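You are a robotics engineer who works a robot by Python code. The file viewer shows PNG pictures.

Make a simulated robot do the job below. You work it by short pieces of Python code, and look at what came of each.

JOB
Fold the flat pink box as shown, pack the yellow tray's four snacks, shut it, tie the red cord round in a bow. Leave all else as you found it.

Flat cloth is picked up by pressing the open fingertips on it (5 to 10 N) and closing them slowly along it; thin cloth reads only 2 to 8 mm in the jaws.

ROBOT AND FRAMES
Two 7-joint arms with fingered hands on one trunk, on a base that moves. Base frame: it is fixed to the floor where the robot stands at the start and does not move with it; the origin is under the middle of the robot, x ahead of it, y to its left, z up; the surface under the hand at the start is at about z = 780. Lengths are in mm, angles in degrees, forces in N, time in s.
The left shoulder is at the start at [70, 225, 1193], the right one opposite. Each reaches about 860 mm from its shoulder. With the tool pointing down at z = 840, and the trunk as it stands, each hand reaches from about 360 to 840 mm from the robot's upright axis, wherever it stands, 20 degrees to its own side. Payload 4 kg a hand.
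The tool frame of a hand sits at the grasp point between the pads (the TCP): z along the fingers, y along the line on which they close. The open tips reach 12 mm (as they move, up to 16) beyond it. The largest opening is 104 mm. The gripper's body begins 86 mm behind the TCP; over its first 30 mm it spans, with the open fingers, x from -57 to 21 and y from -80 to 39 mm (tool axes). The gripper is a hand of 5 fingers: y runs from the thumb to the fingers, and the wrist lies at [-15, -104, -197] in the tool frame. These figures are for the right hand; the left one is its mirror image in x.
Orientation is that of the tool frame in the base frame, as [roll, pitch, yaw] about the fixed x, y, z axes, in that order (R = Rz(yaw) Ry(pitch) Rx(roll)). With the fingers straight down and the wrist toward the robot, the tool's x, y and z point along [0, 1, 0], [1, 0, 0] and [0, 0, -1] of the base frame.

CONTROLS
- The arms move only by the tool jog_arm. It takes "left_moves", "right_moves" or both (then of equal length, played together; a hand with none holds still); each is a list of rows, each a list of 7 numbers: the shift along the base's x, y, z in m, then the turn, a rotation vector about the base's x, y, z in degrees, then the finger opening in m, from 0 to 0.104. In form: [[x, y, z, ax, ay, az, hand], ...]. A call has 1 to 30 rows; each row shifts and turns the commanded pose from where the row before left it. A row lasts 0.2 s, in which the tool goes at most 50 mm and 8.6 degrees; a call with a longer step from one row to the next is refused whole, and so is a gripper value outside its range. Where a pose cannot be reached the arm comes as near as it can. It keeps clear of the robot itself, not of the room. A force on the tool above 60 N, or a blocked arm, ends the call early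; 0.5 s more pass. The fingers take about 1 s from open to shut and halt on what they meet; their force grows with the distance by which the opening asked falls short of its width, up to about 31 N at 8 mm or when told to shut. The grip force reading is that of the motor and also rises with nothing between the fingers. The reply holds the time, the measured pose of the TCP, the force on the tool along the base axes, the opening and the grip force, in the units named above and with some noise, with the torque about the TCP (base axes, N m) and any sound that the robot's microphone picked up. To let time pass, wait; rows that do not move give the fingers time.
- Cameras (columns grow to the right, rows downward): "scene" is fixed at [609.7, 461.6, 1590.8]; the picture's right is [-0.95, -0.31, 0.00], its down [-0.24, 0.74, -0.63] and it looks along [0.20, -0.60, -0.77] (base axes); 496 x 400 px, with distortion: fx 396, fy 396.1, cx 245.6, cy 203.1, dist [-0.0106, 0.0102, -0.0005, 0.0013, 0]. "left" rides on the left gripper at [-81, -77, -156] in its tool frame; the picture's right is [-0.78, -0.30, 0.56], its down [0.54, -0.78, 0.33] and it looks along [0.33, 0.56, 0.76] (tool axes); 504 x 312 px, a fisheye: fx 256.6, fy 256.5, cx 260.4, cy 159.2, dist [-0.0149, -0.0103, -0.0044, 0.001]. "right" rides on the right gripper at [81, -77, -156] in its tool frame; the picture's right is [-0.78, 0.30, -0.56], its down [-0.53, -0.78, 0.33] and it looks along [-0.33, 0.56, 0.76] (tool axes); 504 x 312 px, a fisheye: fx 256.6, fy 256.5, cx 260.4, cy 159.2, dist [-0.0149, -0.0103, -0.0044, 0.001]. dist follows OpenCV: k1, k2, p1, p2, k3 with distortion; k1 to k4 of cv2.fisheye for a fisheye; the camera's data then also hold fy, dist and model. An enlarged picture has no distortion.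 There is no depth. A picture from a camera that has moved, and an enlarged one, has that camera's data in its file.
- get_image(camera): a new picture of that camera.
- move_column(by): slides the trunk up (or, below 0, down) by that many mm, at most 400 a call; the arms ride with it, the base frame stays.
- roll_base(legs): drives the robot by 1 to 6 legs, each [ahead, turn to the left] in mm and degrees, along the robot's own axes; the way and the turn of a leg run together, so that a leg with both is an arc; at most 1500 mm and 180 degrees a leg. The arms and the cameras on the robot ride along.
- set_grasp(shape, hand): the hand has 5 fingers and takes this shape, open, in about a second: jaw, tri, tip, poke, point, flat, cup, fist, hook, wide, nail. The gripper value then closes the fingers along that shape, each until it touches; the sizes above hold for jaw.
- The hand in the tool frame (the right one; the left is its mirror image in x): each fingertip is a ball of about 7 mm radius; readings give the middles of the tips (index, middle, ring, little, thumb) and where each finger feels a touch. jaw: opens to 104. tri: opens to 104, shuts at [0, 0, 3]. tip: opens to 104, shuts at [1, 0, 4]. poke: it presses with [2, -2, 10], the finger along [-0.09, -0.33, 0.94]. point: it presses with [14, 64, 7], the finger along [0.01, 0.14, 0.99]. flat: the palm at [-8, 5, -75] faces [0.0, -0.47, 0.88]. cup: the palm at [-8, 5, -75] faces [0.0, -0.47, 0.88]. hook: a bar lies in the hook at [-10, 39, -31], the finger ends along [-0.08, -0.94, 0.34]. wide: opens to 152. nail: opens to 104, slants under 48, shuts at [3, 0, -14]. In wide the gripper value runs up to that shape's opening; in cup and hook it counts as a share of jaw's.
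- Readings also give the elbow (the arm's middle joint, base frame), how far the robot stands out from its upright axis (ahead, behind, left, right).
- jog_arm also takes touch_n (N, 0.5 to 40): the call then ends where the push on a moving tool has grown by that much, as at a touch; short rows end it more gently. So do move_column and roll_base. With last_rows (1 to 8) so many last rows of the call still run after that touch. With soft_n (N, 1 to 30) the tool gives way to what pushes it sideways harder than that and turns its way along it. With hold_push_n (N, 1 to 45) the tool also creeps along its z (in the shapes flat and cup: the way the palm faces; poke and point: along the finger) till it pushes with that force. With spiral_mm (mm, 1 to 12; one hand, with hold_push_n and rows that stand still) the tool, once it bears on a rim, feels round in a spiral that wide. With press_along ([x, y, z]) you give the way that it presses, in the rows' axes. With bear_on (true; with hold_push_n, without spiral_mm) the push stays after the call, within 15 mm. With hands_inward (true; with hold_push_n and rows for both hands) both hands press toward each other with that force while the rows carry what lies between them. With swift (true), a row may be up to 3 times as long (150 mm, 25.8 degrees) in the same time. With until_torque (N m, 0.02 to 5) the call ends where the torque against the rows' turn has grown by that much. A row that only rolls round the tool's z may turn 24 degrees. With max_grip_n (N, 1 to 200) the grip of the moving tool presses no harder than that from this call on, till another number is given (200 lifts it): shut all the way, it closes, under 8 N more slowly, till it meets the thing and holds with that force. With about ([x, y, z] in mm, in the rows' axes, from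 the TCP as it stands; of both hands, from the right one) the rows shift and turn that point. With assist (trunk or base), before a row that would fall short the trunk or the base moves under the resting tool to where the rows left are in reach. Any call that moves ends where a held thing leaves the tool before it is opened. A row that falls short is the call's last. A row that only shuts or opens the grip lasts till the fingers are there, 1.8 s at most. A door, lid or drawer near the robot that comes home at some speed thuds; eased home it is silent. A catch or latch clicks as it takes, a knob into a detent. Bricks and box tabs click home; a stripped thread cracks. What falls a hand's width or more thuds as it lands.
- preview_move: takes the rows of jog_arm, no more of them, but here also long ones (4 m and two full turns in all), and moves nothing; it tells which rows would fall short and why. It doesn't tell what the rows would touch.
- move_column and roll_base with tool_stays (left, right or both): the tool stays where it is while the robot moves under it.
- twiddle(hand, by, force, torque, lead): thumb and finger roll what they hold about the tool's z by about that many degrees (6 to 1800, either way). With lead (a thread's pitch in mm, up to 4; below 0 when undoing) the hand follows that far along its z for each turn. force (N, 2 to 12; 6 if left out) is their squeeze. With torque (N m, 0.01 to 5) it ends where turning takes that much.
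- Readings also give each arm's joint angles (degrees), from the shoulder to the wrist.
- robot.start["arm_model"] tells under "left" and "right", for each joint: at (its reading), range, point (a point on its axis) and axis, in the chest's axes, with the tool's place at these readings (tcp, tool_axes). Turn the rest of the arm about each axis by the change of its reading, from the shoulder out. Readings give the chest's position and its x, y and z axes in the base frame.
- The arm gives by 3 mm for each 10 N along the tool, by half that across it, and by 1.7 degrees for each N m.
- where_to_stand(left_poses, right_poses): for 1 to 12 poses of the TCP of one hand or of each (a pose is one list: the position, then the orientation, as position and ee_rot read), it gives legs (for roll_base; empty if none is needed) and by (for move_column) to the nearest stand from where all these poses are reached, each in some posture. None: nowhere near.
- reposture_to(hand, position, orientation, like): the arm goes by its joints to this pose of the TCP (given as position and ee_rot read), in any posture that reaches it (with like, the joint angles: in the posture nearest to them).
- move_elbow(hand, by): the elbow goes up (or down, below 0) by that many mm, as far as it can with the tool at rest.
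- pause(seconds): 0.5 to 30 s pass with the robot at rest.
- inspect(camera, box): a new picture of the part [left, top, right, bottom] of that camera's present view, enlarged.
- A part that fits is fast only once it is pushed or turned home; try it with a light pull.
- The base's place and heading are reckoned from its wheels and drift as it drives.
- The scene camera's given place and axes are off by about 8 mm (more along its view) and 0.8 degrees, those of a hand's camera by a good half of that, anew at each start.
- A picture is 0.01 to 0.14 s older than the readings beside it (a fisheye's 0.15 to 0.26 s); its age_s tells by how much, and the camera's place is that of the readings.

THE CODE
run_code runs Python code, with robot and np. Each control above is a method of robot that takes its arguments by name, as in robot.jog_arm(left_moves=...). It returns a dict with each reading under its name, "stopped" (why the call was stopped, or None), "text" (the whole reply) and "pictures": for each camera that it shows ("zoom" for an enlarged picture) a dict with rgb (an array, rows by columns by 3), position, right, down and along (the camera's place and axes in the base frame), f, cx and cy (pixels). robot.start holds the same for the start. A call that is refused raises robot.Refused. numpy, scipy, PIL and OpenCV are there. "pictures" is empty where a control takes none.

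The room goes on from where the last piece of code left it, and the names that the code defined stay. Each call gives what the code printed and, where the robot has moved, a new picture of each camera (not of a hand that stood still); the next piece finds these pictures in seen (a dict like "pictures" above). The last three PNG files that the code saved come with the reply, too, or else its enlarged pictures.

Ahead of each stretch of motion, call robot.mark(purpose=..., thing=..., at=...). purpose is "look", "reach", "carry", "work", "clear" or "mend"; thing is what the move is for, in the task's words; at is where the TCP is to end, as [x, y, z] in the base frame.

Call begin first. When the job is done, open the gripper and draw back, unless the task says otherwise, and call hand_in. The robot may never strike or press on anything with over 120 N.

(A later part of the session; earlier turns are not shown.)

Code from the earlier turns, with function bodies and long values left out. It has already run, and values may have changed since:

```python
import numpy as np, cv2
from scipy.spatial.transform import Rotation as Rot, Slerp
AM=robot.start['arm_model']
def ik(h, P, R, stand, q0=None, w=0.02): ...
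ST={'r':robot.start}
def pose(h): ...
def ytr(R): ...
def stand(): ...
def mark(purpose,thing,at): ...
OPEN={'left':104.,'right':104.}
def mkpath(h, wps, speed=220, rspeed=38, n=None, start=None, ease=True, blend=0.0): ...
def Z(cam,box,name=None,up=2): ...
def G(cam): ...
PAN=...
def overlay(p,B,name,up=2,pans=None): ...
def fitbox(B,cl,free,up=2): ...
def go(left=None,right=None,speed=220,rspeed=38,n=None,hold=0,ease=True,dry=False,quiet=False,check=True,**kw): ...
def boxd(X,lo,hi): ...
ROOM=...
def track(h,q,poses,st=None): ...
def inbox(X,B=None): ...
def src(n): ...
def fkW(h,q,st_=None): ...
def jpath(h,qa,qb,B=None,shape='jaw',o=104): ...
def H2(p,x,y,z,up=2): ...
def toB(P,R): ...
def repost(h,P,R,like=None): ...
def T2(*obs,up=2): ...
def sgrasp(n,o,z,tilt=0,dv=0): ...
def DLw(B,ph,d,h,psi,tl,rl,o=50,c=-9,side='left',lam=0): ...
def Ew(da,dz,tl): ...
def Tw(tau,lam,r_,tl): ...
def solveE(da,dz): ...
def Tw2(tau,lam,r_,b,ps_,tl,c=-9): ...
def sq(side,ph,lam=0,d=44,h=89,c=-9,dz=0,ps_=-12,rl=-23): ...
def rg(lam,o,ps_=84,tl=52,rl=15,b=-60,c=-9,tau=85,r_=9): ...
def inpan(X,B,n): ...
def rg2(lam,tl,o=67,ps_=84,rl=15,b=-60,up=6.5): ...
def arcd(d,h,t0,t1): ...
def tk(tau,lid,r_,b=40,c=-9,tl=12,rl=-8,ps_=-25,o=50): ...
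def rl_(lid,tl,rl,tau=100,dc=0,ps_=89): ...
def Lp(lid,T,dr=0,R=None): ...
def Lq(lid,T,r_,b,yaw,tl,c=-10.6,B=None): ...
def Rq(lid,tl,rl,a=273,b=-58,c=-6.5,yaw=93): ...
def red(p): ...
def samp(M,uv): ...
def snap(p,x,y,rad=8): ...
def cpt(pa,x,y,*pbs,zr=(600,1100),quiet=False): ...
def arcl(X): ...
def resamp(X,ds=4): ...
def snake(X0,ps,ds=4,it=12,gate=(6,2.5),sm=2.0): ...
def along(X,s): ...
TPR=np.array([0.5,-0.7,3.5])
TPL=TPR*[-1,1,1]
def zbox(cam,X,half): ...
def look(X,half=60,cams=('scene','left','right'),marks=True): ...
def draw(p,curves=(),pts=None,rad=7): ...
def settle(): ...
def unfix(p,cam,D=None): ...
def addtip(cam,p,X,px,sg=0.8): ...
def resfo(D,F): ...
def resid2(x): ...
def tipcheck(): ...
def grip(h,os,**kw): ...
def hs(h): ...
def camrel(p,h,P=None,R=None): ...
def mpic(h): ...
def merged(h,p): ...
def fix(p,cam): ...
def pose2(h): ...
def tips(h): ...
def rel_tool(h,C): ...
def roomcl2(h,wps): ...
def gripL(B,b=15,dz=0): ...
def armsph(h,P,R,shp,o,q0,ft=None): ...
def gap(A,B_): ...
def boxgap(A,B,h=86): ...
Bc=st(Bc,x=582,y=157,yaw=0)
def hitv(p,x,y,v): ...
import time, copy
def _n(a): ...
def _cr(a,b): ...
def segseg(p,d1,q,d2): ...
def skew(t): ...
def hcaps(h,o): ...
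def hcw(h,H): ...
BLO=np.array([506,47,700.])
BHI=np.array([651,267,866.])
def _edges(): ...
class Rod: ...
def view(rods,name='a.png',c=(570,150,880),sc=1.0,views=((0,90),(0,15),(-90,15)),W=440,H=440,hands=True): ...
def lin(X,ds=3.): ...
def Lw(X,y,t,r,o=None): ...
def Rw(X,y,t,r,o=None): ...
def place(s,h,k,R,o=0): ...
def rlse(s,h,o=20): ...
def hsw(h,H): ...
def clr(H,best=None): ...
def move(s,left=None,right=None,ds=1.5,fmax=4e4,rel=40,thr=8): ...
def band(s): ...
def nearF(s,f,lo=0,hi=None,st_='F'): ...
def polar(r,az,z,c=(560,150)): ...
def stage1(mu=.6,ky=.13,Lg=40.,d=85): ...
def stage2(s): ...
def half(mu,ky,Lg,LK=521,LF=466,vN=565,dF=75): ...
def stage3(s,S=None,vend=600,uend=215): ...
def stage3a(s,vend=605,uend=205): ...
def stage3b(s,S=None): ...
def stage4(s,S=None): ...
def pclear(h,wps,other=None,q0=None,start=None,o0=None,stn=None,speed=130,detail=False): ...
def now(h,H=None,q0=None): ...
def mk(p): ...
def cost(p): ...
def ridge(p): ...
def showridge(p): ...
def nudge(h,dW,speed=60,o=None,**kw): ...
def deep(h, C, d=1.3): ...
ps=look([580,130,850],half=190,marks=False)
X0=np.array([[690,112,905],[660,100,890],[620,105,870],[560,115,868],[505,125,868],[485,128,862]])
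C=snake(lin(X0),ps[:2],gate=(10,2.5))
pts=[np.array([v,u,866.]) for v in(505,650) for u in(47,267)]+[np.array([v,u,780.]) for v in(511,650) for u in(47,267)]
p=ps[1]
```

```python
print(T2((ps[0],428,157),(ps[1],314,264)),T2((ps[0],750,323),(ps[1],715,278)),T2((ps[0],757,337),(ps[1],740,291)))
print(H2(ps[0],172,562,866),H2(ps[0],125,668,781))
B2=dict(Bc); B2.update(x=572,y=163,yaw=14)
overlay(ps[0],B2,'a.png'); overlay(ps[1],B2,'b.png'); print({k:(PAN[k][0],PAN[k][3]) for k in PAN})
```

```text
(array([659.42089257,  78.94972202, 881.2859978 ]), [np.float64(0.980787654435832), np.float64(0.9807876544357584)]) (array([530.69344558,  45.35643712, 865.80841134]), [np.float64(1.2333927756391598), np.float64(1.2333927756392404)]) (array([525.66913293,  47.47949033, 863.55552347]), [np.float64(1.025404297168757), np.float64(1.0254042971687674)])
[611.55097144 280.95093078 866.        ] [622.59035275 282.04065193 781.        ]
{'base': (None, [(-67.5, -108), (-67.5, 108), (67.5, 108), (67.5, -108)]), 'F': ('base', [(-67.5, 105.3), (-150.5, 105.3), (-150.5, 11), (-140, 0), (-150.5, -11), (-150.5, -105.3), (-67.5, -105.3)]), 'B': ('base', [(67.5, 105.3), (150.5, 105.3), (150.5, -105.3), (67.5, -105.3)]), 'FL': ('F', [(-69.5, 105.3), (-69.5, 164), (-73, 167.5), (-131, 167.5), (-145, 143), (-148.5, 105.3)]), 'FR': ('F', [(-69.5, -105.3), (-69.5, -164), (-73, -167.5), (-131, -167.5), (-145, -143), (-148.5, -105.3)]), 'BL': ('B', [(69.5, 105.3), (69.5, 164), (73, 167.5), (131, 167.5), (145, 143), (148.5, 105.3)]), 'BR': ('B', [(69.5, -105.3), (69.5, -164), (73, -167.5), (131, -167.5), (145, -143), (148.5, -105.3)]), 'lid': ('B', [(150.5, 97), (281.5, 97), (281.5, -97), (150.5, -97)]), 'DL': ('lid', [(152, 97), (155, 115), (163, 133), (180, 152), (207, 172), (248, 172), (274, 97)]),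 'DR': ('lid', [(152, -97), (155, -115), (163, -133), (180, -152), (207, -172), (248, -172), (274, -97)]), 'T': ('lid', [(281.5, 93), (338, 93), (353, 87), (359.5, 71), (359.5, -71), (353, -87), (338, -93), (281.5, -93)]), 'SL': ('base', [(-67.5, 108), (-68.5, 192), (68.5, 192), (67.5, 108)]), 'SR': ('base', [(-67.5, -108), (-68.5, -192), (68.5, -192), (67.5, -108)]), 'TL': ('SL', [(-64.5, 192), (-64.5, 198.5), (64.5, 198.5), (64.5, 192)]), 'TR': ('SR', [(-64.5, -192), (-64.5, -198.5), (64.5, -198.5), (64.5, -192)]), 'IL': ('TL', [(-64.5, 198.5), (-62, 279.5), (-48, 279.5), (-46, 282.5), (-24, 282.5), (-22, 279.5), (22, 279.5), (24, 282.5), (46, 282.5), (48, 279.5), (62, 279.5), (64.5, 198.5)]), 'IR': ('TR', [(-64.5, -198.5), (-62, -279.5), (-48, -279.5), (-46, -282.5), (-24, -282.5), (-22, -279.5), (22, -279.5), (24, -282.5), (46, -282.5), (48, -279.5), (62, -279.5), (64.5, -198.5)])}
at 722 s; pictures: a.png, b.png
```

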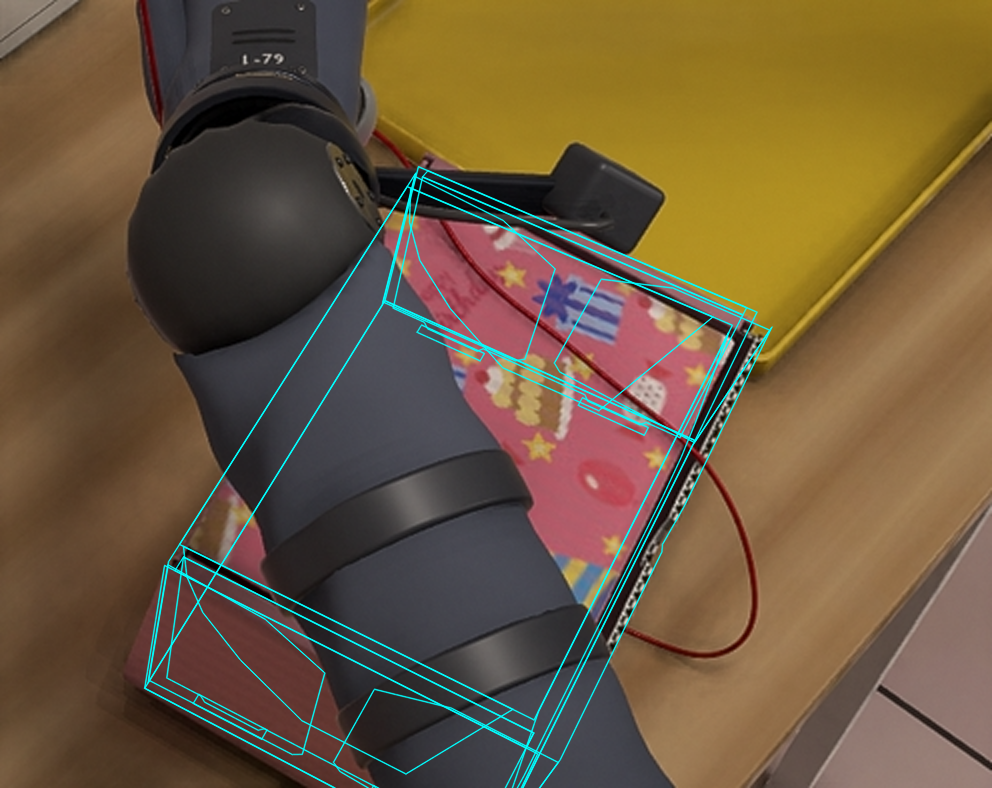

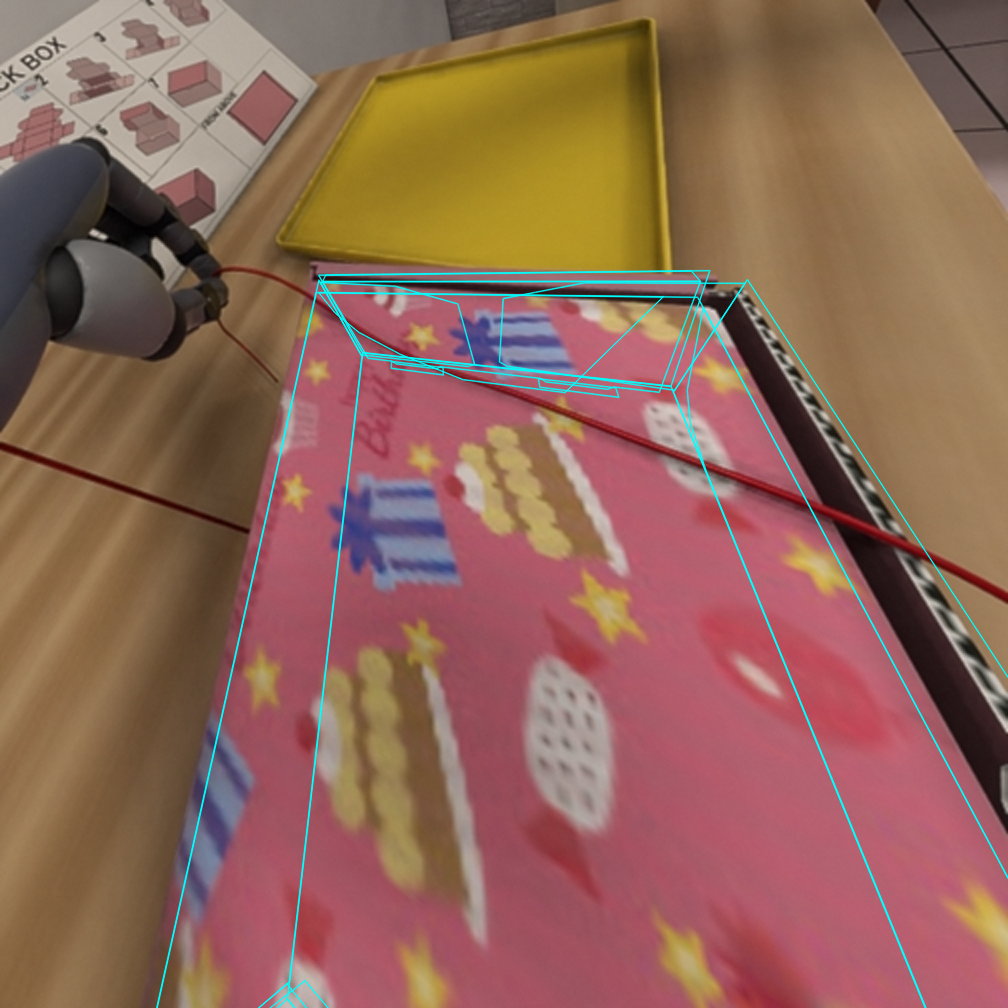

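```python
PR,RR=pose('right'); mark('mend','pink box',PR+[0,-15,-35])
go(right=[(PR+[0,-15,-35],RR,None)],speed=50); settle()
ps=look([580,130,850],half=190,cams=('scene','left'),marks=False)
overlay(ps[0],B2,'a.png',pans=['base','F','B','lid','SL','SR']); overlay(ps[1],B2,'b.png',pans=['base','F','B','lid','SL','SR']); print(pclear('left',[(pose('left')[0]+[0,0,1],None,None)],other=now('right')))
```

```text
R [ 727.2  232.3 1179.8] ytr [60.1 44.6  5.3] F [-0.  -0.1 -0.2] w 5.6 g 4.6 el [ 512 -161 1040] q [ 59  16 -32  94  50 -52   7]
({'box': (45, 'thumb'), 'reach': (0, ''), 'joint': (33, 'q2')}, array([ 45.,  10., -41.,  76.,  72., -55., -30.]), array([323., 380., 973.]))
at 724 s; pictures: scene, right, a.png, b.png
```

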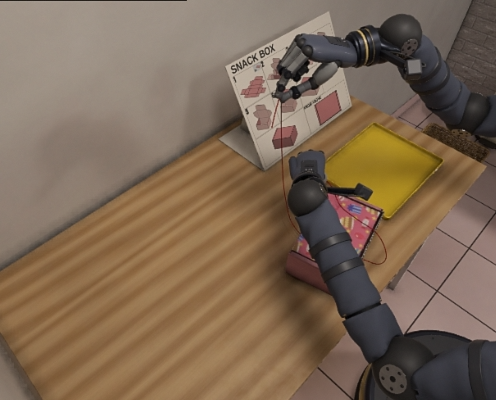

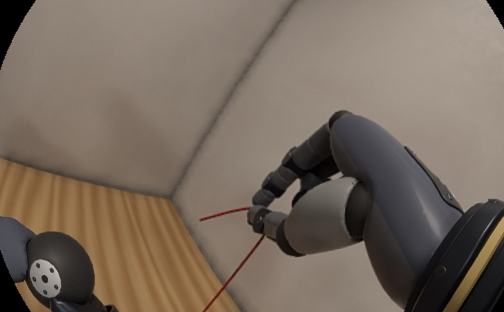

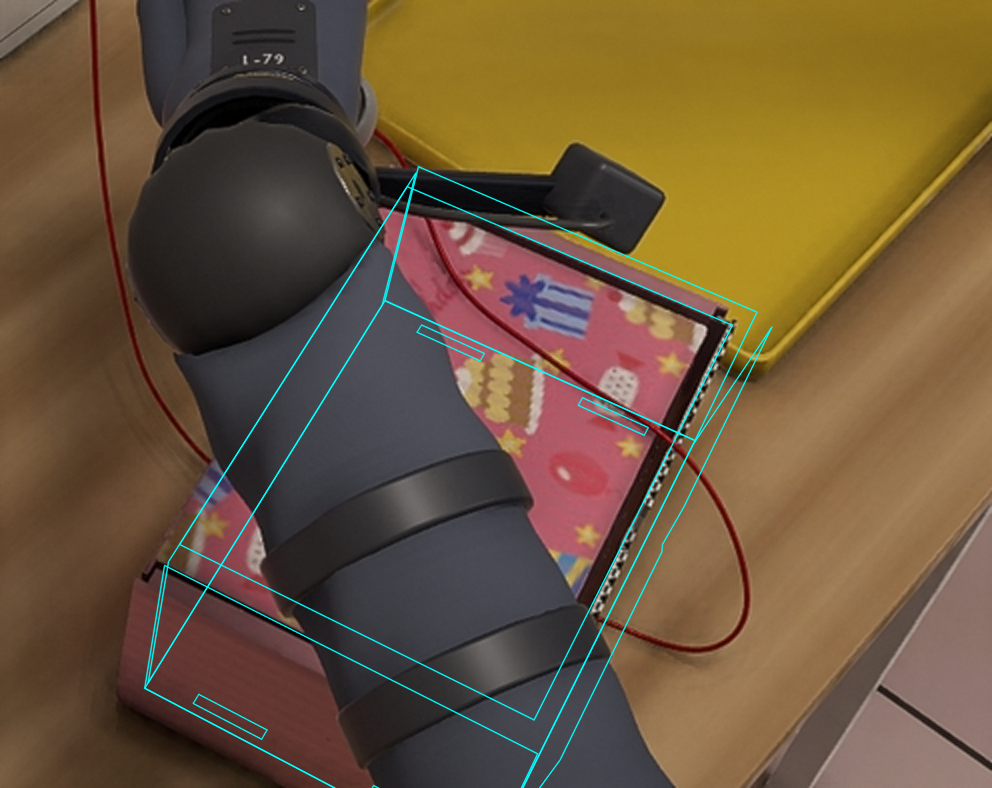

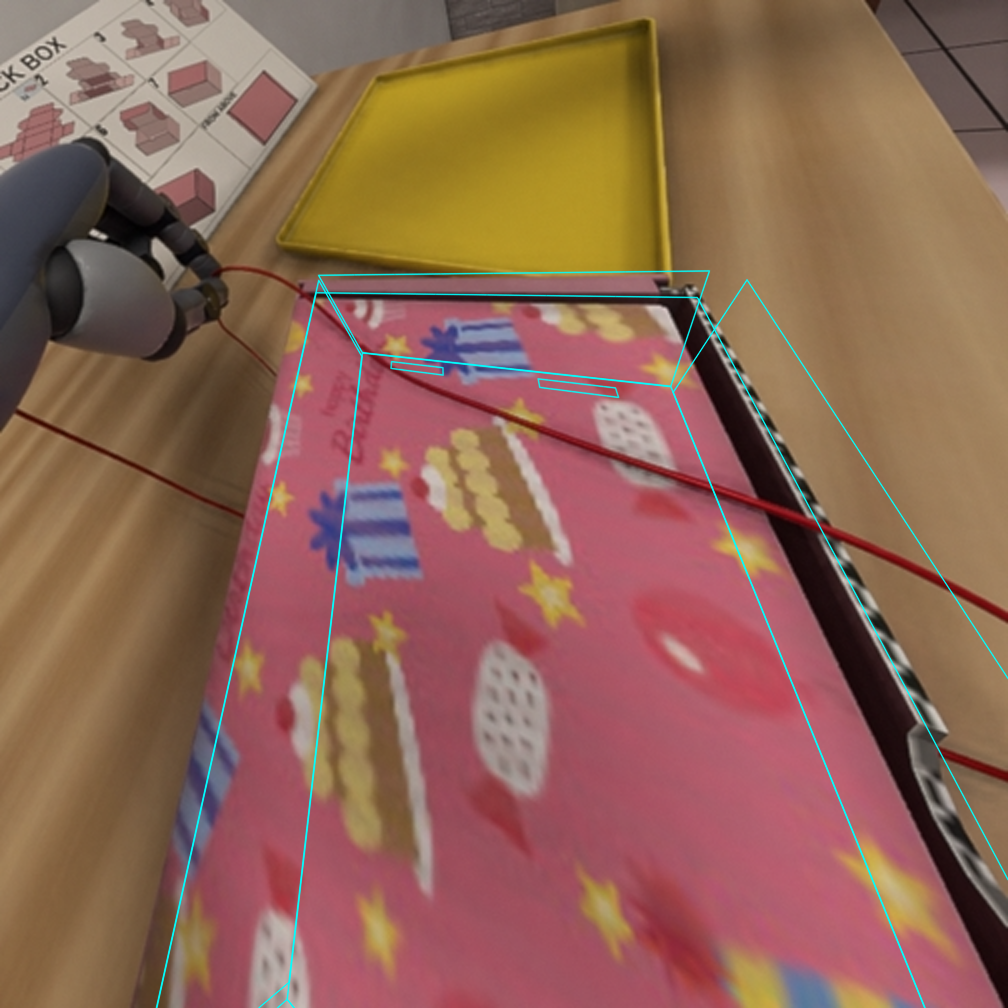

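```python
B2.update(x=582,y=165,yaw=13)
fitbox(B2,[(ps[0],(722,309),'SR',(-68.5,-192)),(ps[0],(143,578),'SL',(68.5,192)),(ps[0],(118,700),'base',(67.5,108)),(ps[1],(302,284),'SR',(68.5,-192)),(ps[1],(660,276),'SR',(-68.5,-192)),(ps[1],(695,288),'F',(-150.5,-105.3)),(ps[0],(735,322),'F',(-150.5,-105.3))],['x','y','yaw','z','F'])
overlay(ps[0],B2,'a.png',pans=['base','F','B','lid','SL','SR']); overlay(ps[1],B2,'b.png',pans=['base','F','B','lid','SL','SR'])
for xy in[(678,443),(620,410),(540,358),(480,310)]: X=H2(ps[0],*xy,868); print(X.round(1),inbox(X,B2))
print(inbox(H2(ps[0],600,620,782),B2),inbox(pose('left')[0],B2))
```

```text
{'x': 578.8, 'y': 168.9, 'yaw': 15.5, 'z': 780.1, 'F': 85.0} res [0.8 1.1 2.5 2.  1.8 0.9 0.8]
[517.7 114.2 868. ] [-73.5 -36.4  87.9]
[540.7 117.  868. ] [-50.6 -39.8  87.9]
[574.9 118.5 868. ] [-17.3 -47.5  87.9]
[603.8 116.1 868. ] [ 10.  -57.5  87.9]
[-74.2 -11.8   1.9] [ 95.4 -79.4 129.2]
at 724 s; pictures: a.png, b.png
```

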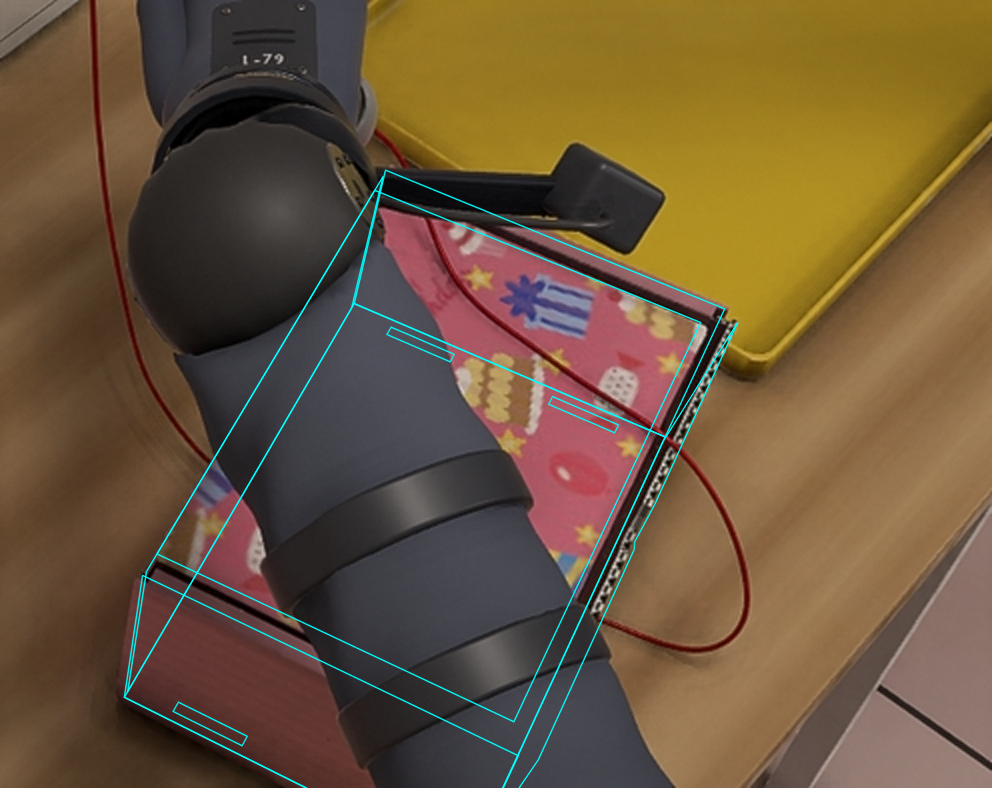

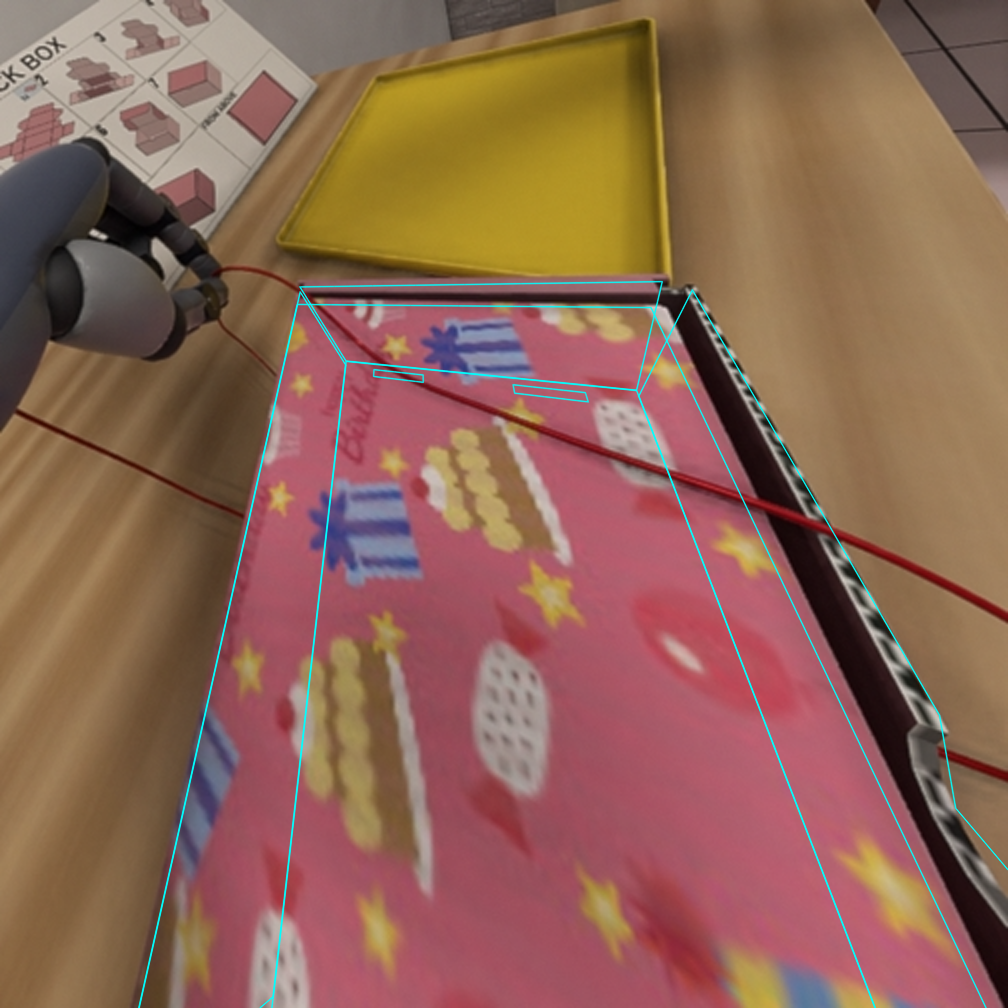

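```python
BF={'c':np.array([578.8,168.9,0]),'yaw':15.5}
def RzB(): return Rot.from_euler('z',BF['yaw'],degrees=True).as_matrix()
def m2w(X): return (np.array(X,float)-[583,157,0])@RzB().T+BF['c']
def w2m(X): return (np.array(X,float)-BF['c'])@RzB()+[583,157,0]
def H2w(H): return (m2w(H[0]),RzB()@H[1],H[2])
def H2m(H): return (w2m(H[0]),RzB().T@H[1],H[2])
def LM(X,y,t,r,o=None): return H2w(Lw(X,y,t,r,o))
def RM(X,y,t,r,o=None): return H2w(Rw(X,y,t,r,o))
def HM(h): P,R=pose2(h); return H2m((P,R,OPEN[h]))
def pin(h): P,R=pose2(h); return w2m(P+R@(TPR if h=='right' else TPL))
def whereM():
    for h in('left','right'): print(h[0].upper(),'pinch(M)',pin(h).round(1),'ytr',ytr(HM(h)[1]).round(0))
def pclear(h,wps,other=None,q0=None,start=None,o0=None,stn=None,speed=130,cords=None,lim=60):
    q=np.array(ST['r'][h+'_joint angles'] if q0 is None else q0,float); cur=start or pose(h); sv=OPEN[h]
    if o0 is not None: OPEN[h]=o0
    try: _,pa=mkpath(h,wps,start=cur,speed=speed,rspeed=40,ease=False)
    finally: OPEN[h]=sv
    tr=track(h,q,[x[:2] for x in pa],stn); best={}; stn=stn or stand(); rg=np.array(AM[h]['range'])
    def put(k,d,nm=''):
        if d<best.get(k,(1e9,))[0]: best[k]=(round(float(d)),nm)
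    for H,(q,e,el,wr,sh) in zip(pa,tr):
        n,X,r=hsw(h,H); X=np.r_[X,np.linspace(sh,el,8),np.linspace(el,wr,9)[1:]]; r=np.r_[r,[58]*8,np.linspace(52,40,8)]; n=n+['upper']*8+['fore']*8
        for nm,(lo,hi) in ROOM.items(): d=boxd(X,lo,hi)-r; put('door' if nm=='handle' else nm,d.min(),n[d.argmin()])
        d=boxd(w2m(X),BLO,BHI)-r; put('box',d.min(),n[d.argmin()])
        if e>1: put('reach',-e)
        m=np.minimum(q-rg[:,0],rg[:,1]-q); put('joint',m.min()*4,'q%d/4'%(m.argmin()+1))
        d=_n(X[:-16,:2]-np.array(stn[:2]))-r[:-16]-130; put('trunk',d.min(),n[d.argmin()])
        if other is not None: d=_n(X[:,None]-other[3][None])-r[:,None]-other[4][None]; i,j=np.unravel_index(d.argmin(),d.shape); put('other',d.min(),n[i]+'/'+other[2][j])
        if cords is not None: d=(_n(X[:,None]-cords[None]).min(1)-r); put('cord',d.min(),n[d.argmin()])
    return {k:v for k,v in best.items() if v[0]<lim},tr[-1][0].round(),tr[-1][2].round()
whereM()
pk=Z('scene',[255,70,330,250],'a.png'); pr=G('right')
Xp=m2w(pin('right')); CK=snake(lin([m2w([655,155,783]),m2w([685,165,810]),m2w([705,175,900]),m2w([725,180,1050]),Xp+[-8,-18,-25]]),[pk,ps[1],pr,ps[0]],gate=(25,3),it=20); print(w2m(CK[::10]).round(0)); pk['name']='a.png'; draw(pk,[CK],pts=[])
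for o in[(-65,25,-10),(-50,35,10),(-40,35,20),(-60,25,20)]: print(o,pclear('left',[LM((680,122,885),*o)],cords=CK))
```

```text
L pinch(M) [677.   76.4 905.5] ytr [-66.  25. -10.]
R pinch(M) [ 744.1  180.7 1176.9] ytr [45. 45.  5.]
len 413 seen [98 34 23 68] of 98 rms [0.19 0.1  0.32 0.64]
[[ 666.  168.  804.]
 [ 693.  152.  802.]
 [ 710.  154.  846.]
 [ 719.  156.  889.]
 [ 725.  159.  930.]
 [ 719.  180.  965.]
 [ 716.  195. 1002.]
 [ 730.  177. 1045.]
 [ 739.  166. 1081.]
 [ 743.  167. 1121.]]
(-65, 25, -10) ({'box': (24, 'thumb'), 'cord': (-9, 'palm')}, array([ 42.,  15., -38.,  77.,  77., -55., -35.]), array([300., 402., 963.]))
(-50, 35, 10) ({'box': (21, 'thumb'), 'cord': (20, 'little')}, array([ 28.,  16., -39.,  96.,  40., -35., -20.]), array([238., 392., 918.]))
(-40, 35, 20) ({'box': (20, 'thumb'), 'cord': (25, 'palm')}, array([ 22.,  10., -38., 100.,   9., -39.,  -7.]), array([223., 353., 897.]))
(-60, 25, 20) ({'box': (24, 'thumb'), 'cord': (23, 'palm')}, array([ 36.,  18., -45.,  95.,  42., -43., -26.]), array([268., 410., 944.]))
at 724 s; pictures: a.png
```

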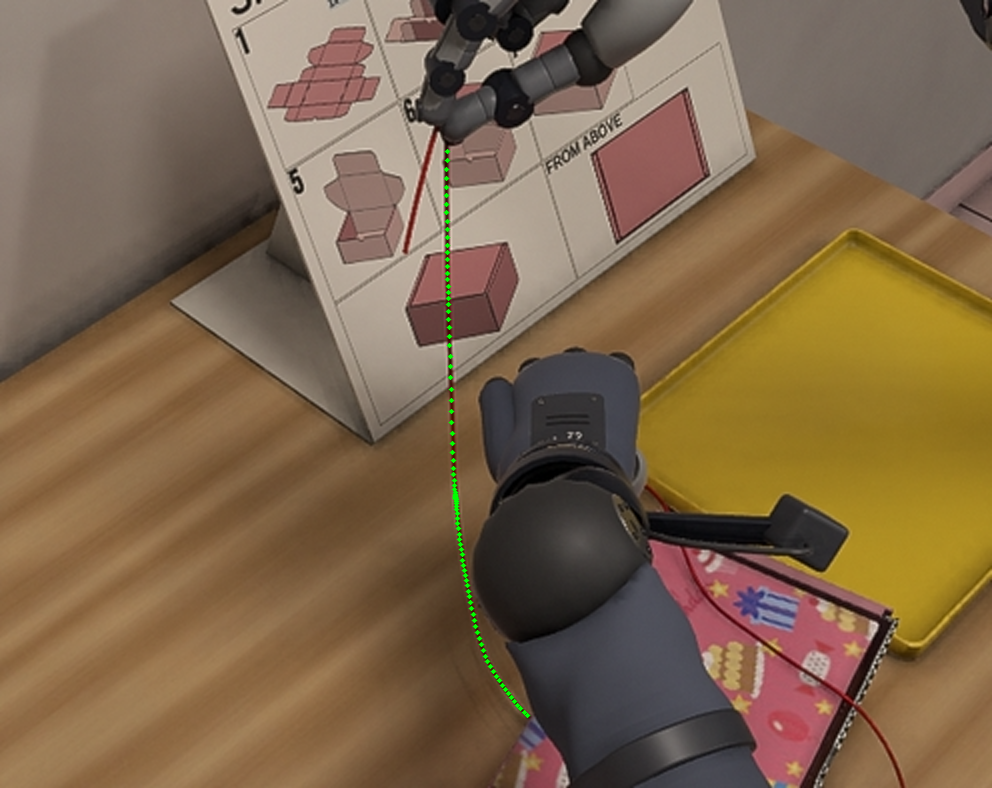

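```python
mark('carry','red cord',m2w((682,128,885)))
go(left=[LM((682,126,900),-63,25,12,0),LM((682,128,885),-63,25,15,0)],speed=80)
mark('clear','red cord',m2w((640,150,970)))
go(left=[LM((682,128,886),-63,25,15,22)],n=2,quiet=True)
go(left=[LM((676,130,930),-63,25,15,22),LM((620,175,975),-55,22,0,16)],speed=150); settle()
ps=look(m2w([580,130,850]),half=190,cams=('scene','left'),marks=False)
```

```text
L [679.8 167.4 888.7] ytr [-47.7  25.4  15. ] F [-0.5  0.6 -0.7] w 6.1 g 4.0 el [271 421 950] q [ 37  19 -44  92  54 -44 -33]
L [606.7 196.7 977.2] ytr [-39.7  22.6   0.1] F [ 0.7  0.1 -0.6] w 15.0 g 0.1 el [254 454 962] q [ 37  26 -35 112  54 -63  -5]
at 730 s; pictures: scene, left, a.png, b.png
```

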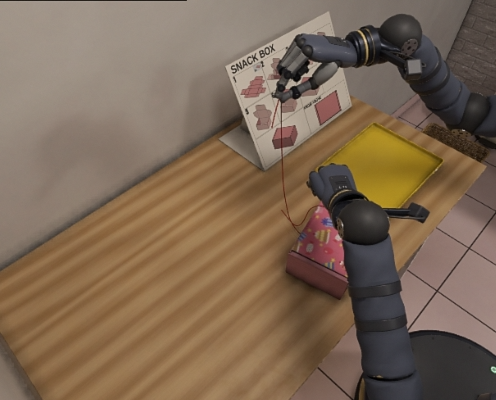

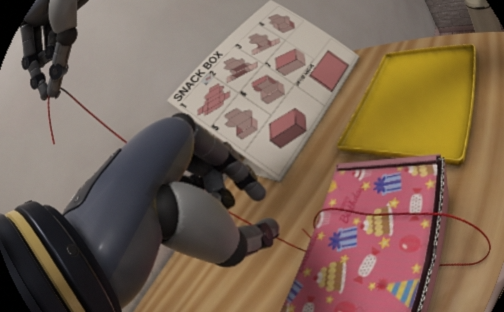

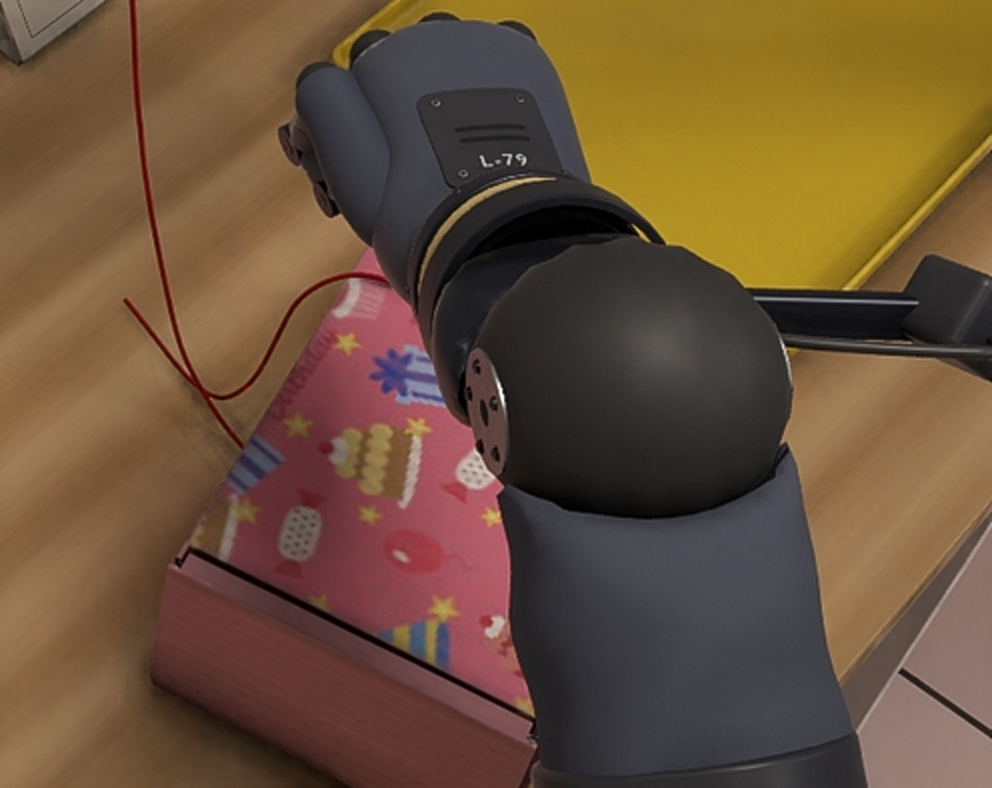

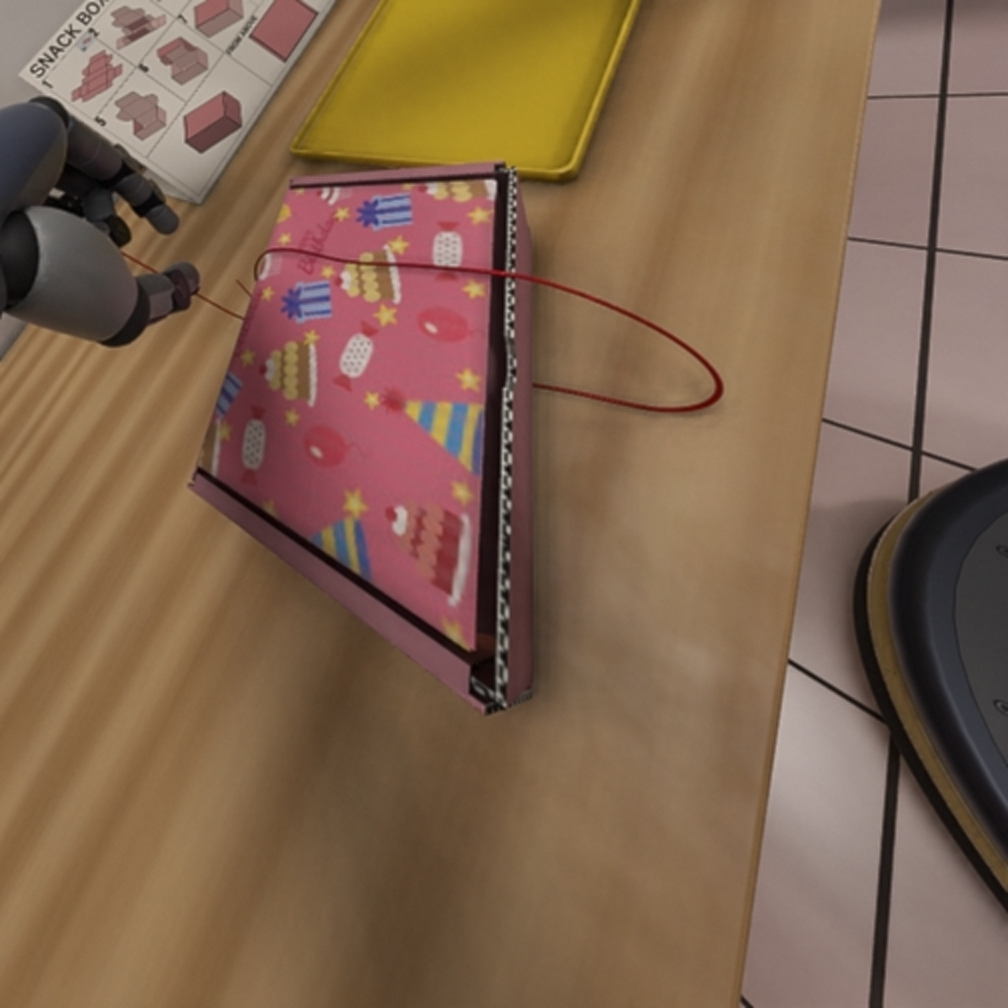

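```python
for xy in[(215,397),(127,300),(240,445)]: print(w2m(H2(ps[0],*xy,782)).round(0))
X0=m2w([[508,147,782],[470,142,785],[447,130,805],[455,120,840],[480,118,862],[508,120,868],[560,115,868],[620,108,870]])
pk2=dict(pk); CA=snake(lin(X0),[ps[1],pk],gate=(14,2.5),it=20); print(w2m(CA[::4]).round(0)); draw(ps[1],[CA],pts=[]); pk['name']='a.png'; draw(pk,[CA],pts=[])
```

```text
[688. 136. 782.]
[742. 109. 782.]
[669. 153. 782.]
len 337 seen [63 46] of 72 rms [0.3  0.29]
[[511. 143. 782.]
 [491. 142. 781.]
 [473. 141. 780.]
 [459. 136. 781.]
 [452. 127. 784.]
 [456. 117. 790.]
 [466. 110. 800.]
 [476. 109. 812.]
 [484. 111. 826.]
 [492. 113. 841.]
 [503. 116. 855.]
 [515. 120. 867.]
 [528. 126. 879.]
 [543. 132. 891.]
 [557. 138. 903.]
 [572. 141. 909.]
 [589. 134. 908.]
 [608. 111. 898.]]
at 730 s; pictures: b.png, a.png
```

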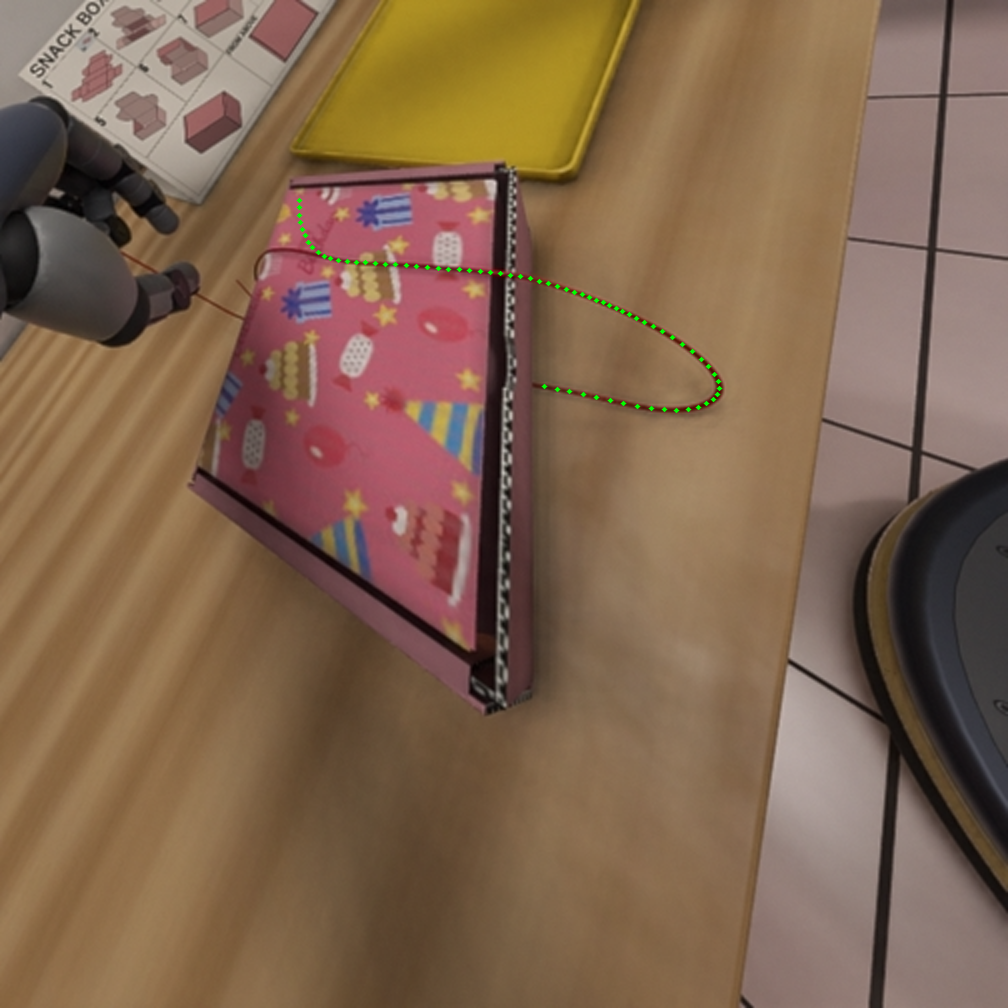

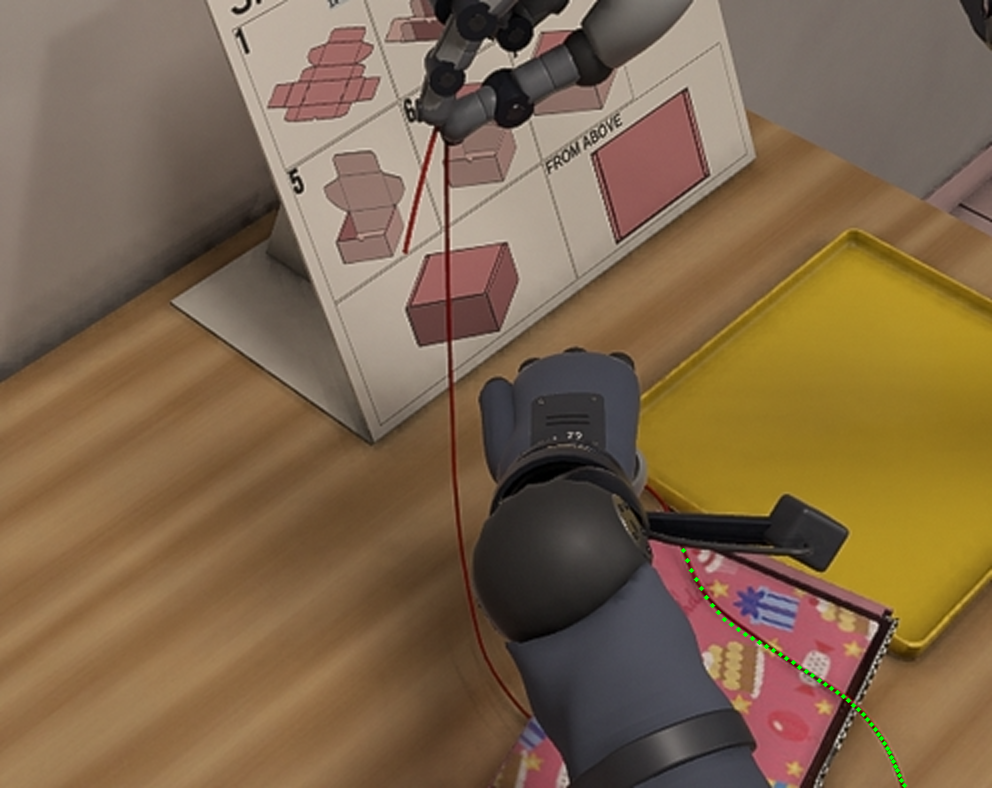

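```python
def arm(h,Hm,q0=None):
    P,R,o=H2w(Hm); q,e,el,wr=ik(h,P,R,stand(),ST['r'][h+'_joint angles'] if q0 is None else q0); rg=np.array(AM[h]['range']); return q,e,np.minimum(q-rg[:,0],rg[:,1]-q).min(),el,wr
def qarm(h,Hm,q0):
    P,R,o=H2w(Hm); q,e,el,wr,sh=track(h,q0,[(P,R)]*3)[-1]; rg=np.array(AM[h]['range']); return q,e,np.minimum(q-rg[:,0],rg[:,1]-q).min(),el,wr,sh
def clrM(H):
    best={}; A={h:hsw(h,H[h]) for h in H}
    for h,(n,X,r) in A.items():
        Xw=m2w(X)
        for nm,d in(('box',boxd(X,BLO,BHI)),('table',boxd(Xw,*ROOM['table'])),('tray',boxd(Xw,*ROOM['tray']))): d=d-r; best[h[0]+nm]=(round(float(d.min()),1),n[d.argmin()])
    if len(A)==2:
        a,b=A['left'],A['right']; d=_n(a[1][:,None]-b[1][None])-a[2][:,None]-b[2][None]; big=(a[2][:,None]>12)|(b[2][None]>12); i,j=np.unravel_index(np.where(big,1e3,d).argmin(),d.shape); best['ff']=(round(float(d[i,j]),1),a[0][i]+'/'+b[0][j]); i,j=np.unravel_index(np.where(big,d,1e3).argmin(),d.shape); best['hh']=(round(float(d[i,j]),1),a[0][i]+'/'+b[0][j])
    return best
def opt(cost,p,sg,T=20,seed=0):
    rng=np.random.default_rng(seed); p=np.array(p,float); c=cost(p); t0=time.time()
    while time.time()-t0<T:
        p2=p+rng.normal(size=len(p))*np.array(sg)*(rng.random(len(p))<.5)*rng.choice([.3,1]); c2=cost(p2)
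        if c2<c: p,c=p2,c2
    return p,c
qR0=arm('right',Rw((472,108,820),15,20,42,0))[0]; qL0=arm('left',Lw((472,136,818),-15,25,-35,12))[0]
def pair1(p):
    HR=Rw((p[6],106,p[7]),*p[:3],0); d=HR[1]@np.array([.66,0,.75]); X=HR[0]+HR[1]@TPR+d*27+[0,0,-2]; return HR,Lw(X,*p[3:6],12),d
def cost(p,pr=False):
    HR,HL,d=pair1(p); b=clrM({'left':HL,'right':HR}); g=lambda k:b[k][0]; aR=qarm('right',HR,qR0); aL=qarm('left',HL,qL0)
    c=sum(max(0,t-g(k))*3 for k,t in(('lbox',7),('rbox',7),('ltable',12),('rtable',12),('rtray',12),('ff',5),('hh',18)))+max(0,abs(d@HL[1][:,1])-.15)*100+max(0,abs(d[2]+.05)-.12)*100+max(0,abs(d[0])-.25)*60+sum(a[1]*3+max(0,12-a[2])*2 for a in(aR,aL))+abs(p[6]-474)*.8+abs(p[7]-822)*.4+.03*np.abs(p[:6]-[15,20,40,-15,20,-35]).sum()
    if pr: print(b,d.round(2),(d@HL[1]).round(2),aR[0].round(),aR[3].round(),aL[0].round(),aL[3].round())
    return c
p,c=opt(cost,[15,25,42,-15,28,-35,470,822],[6,6,6,6,6,6,3,3]); print(p.round(),c); cost(p,True); pP=p
```

```text
[ 13.  27.  39. -10.  28. -30. 470. 822.] 4.250612244244357
{'lbox': (7.4, 'middle'), 'ltable': (24.7, 'thumb'), 'ltray': (118.8, 'index'), 'rbox': (7.4, 'middle'), 'rtable': (32.2, 'thumb'), 'rtray': (43.1, 'little'), 'ff': (10.7, 'index/index'), 'hh': (30.4, 'cam/cam')} [ 0.12  0.99 -0.1 ] [ 0.91  0.14 -0.39] [-27.  13. -16. 126.  24. -28.  22.] [ 117. -265.  898.] [-26.  -0. -29. 123. -14. -31.  34.] [-18. 227. 889.]
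at 730 s; pictures: none, as the robot has not moved
```

```python
HRm=HM('right'); Xp=pin('right'); dKm=HRm[1]@np.array([.66,0,.75])
XK=lin([[640,153,781.3],[654,153,781.3],[690,158,790],[715,162,850],Xp-dKm*12+[0,0,-10],Xp-dKm*8,Xp,Xp+dKm*54]); XF=lin([[519,144,781.3],[475,141,782],[452,132,795],[452,120,825],[478,117,858],[506,119,868],[560,117,868],[620,112,869],[655,112,868],[675,120,845],[682,132,800],[692,134,783],[742,109,781.3]]); print(arcl(XK)[-1],arcl(XF)[-1])
M1=Rod(XF,XK,mu=.9,mus=.9,ky=.2); M1.H={'right':HRm}; M1.grab('right',M1.idx('K',54)); M1.relax(100)
wR=[((620,155,1090),(35,35,10)),((520,95,960),(20,28,10)),((468,62,862),(13,27,10))]; wR2=[((469,85,835),(13,27,28)),((470,106,822),(13,27,39))]
s=M1.cp(); S=[s.cp()]; s.move(right=[Rw(X,*o) for X,o in wR],ds=2); S.append(s.cp()); s.move(right=[Rw(X,*o) for X,o in wR2]); S.append(s.cp()); view(S,sc=1.3,c=(580,130,850))
wL=[LM((520,215,930),-25,25,-20,12),LM((462,190,850),-10,28,-30,12)]
print(pclear('left',wL)); HLp=wL[-1]; qL=pclear('left',wL)[1]
print(pclear('right',[RM(X,*o) for X,o in wR+wR2],other=now('left',HLp,qL)))
```

```text
510.249509419329 478.78028347234033
({'table': (57, 'thumb'), 'box': (13, 'index'), 'joint': (27, 'q4/4')}, array([-27.,   9., -24., 133.,  -6., -36.,  35.]), array([-40., 279., 895.]))
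({'table': (32, 'thumb'), 'tray': (43, 'little'), 'box': (7, 'middle'), 'joint': (6, 'q4/4'), 'reach': (-3, '')}, array([-20.,  30., -29., 126.,  -7., -25.,  64.]), array([ 185., -333.,  913.]))
at 730 s; pictures: a.png
```

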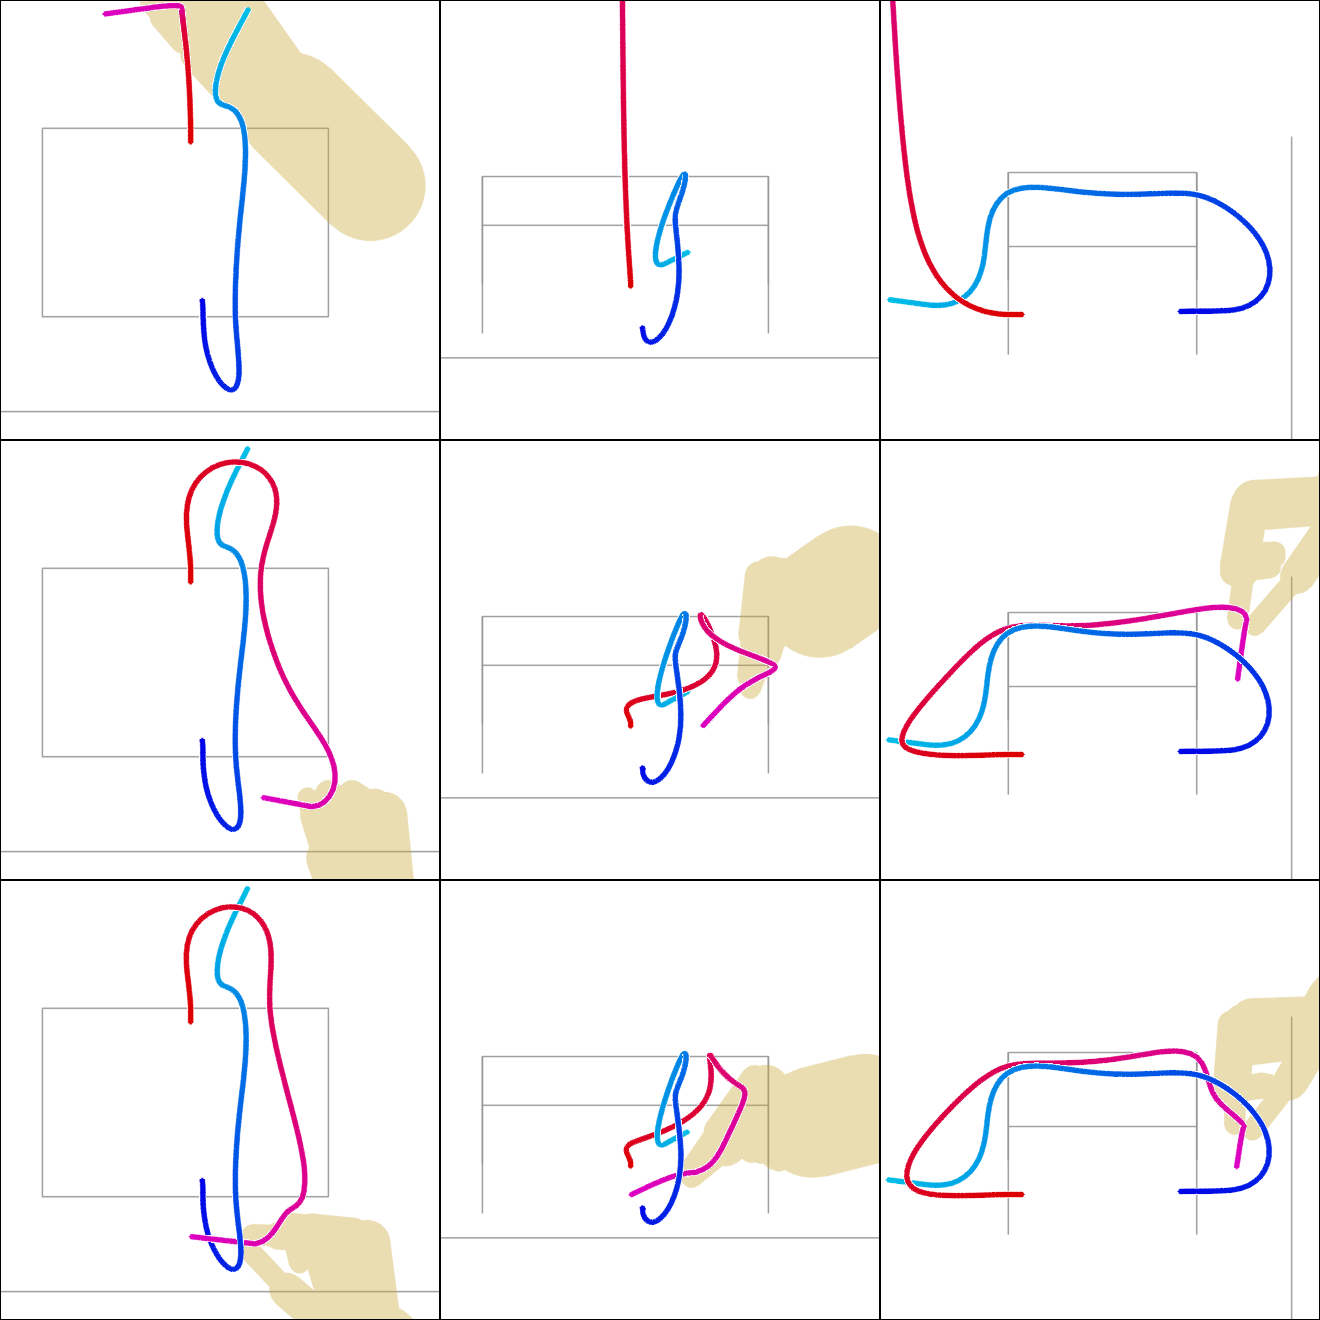

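```python
wR=[((660,215,1130),(35,30,10)),((560,215,1010),(25,20,15)),((500,150,940),(20,15,15)),((466,70,875),(13,14,18))]; wR2=[((468,82,838),(13,24,30)),((470,106,822),(13,27,39))]
S=[]
for mu,ky in((.9,.2),(.5,.13)):
    s=M1.cp(); s.mu=s.mus=mu; s.ky=ky; s.move(right=[Rw(X,*o) for X,o in wR],ds=2); S.append(s.cp()); s.move(right=[Rw(X,*o) for X,o in wR2]); S.append(s.cp())
view(S,sc=1.1,c=(590,140,850),H=330)
print(pclear('right',[RM(X,*o) for X,o in wR+wR2],other=now('left',HLp,qL)))
```

```text
({'table': (32, 'thumb'), 'tray': (43, 'little'), 'box': (7, 'middle'), 'joint': (10, 'q4/4')}, array([-18.,  32., -32., 126., -12., -26.,  72.]), array([ 199., -342.,  918.]))
at 730 s; pictures: a.png
```

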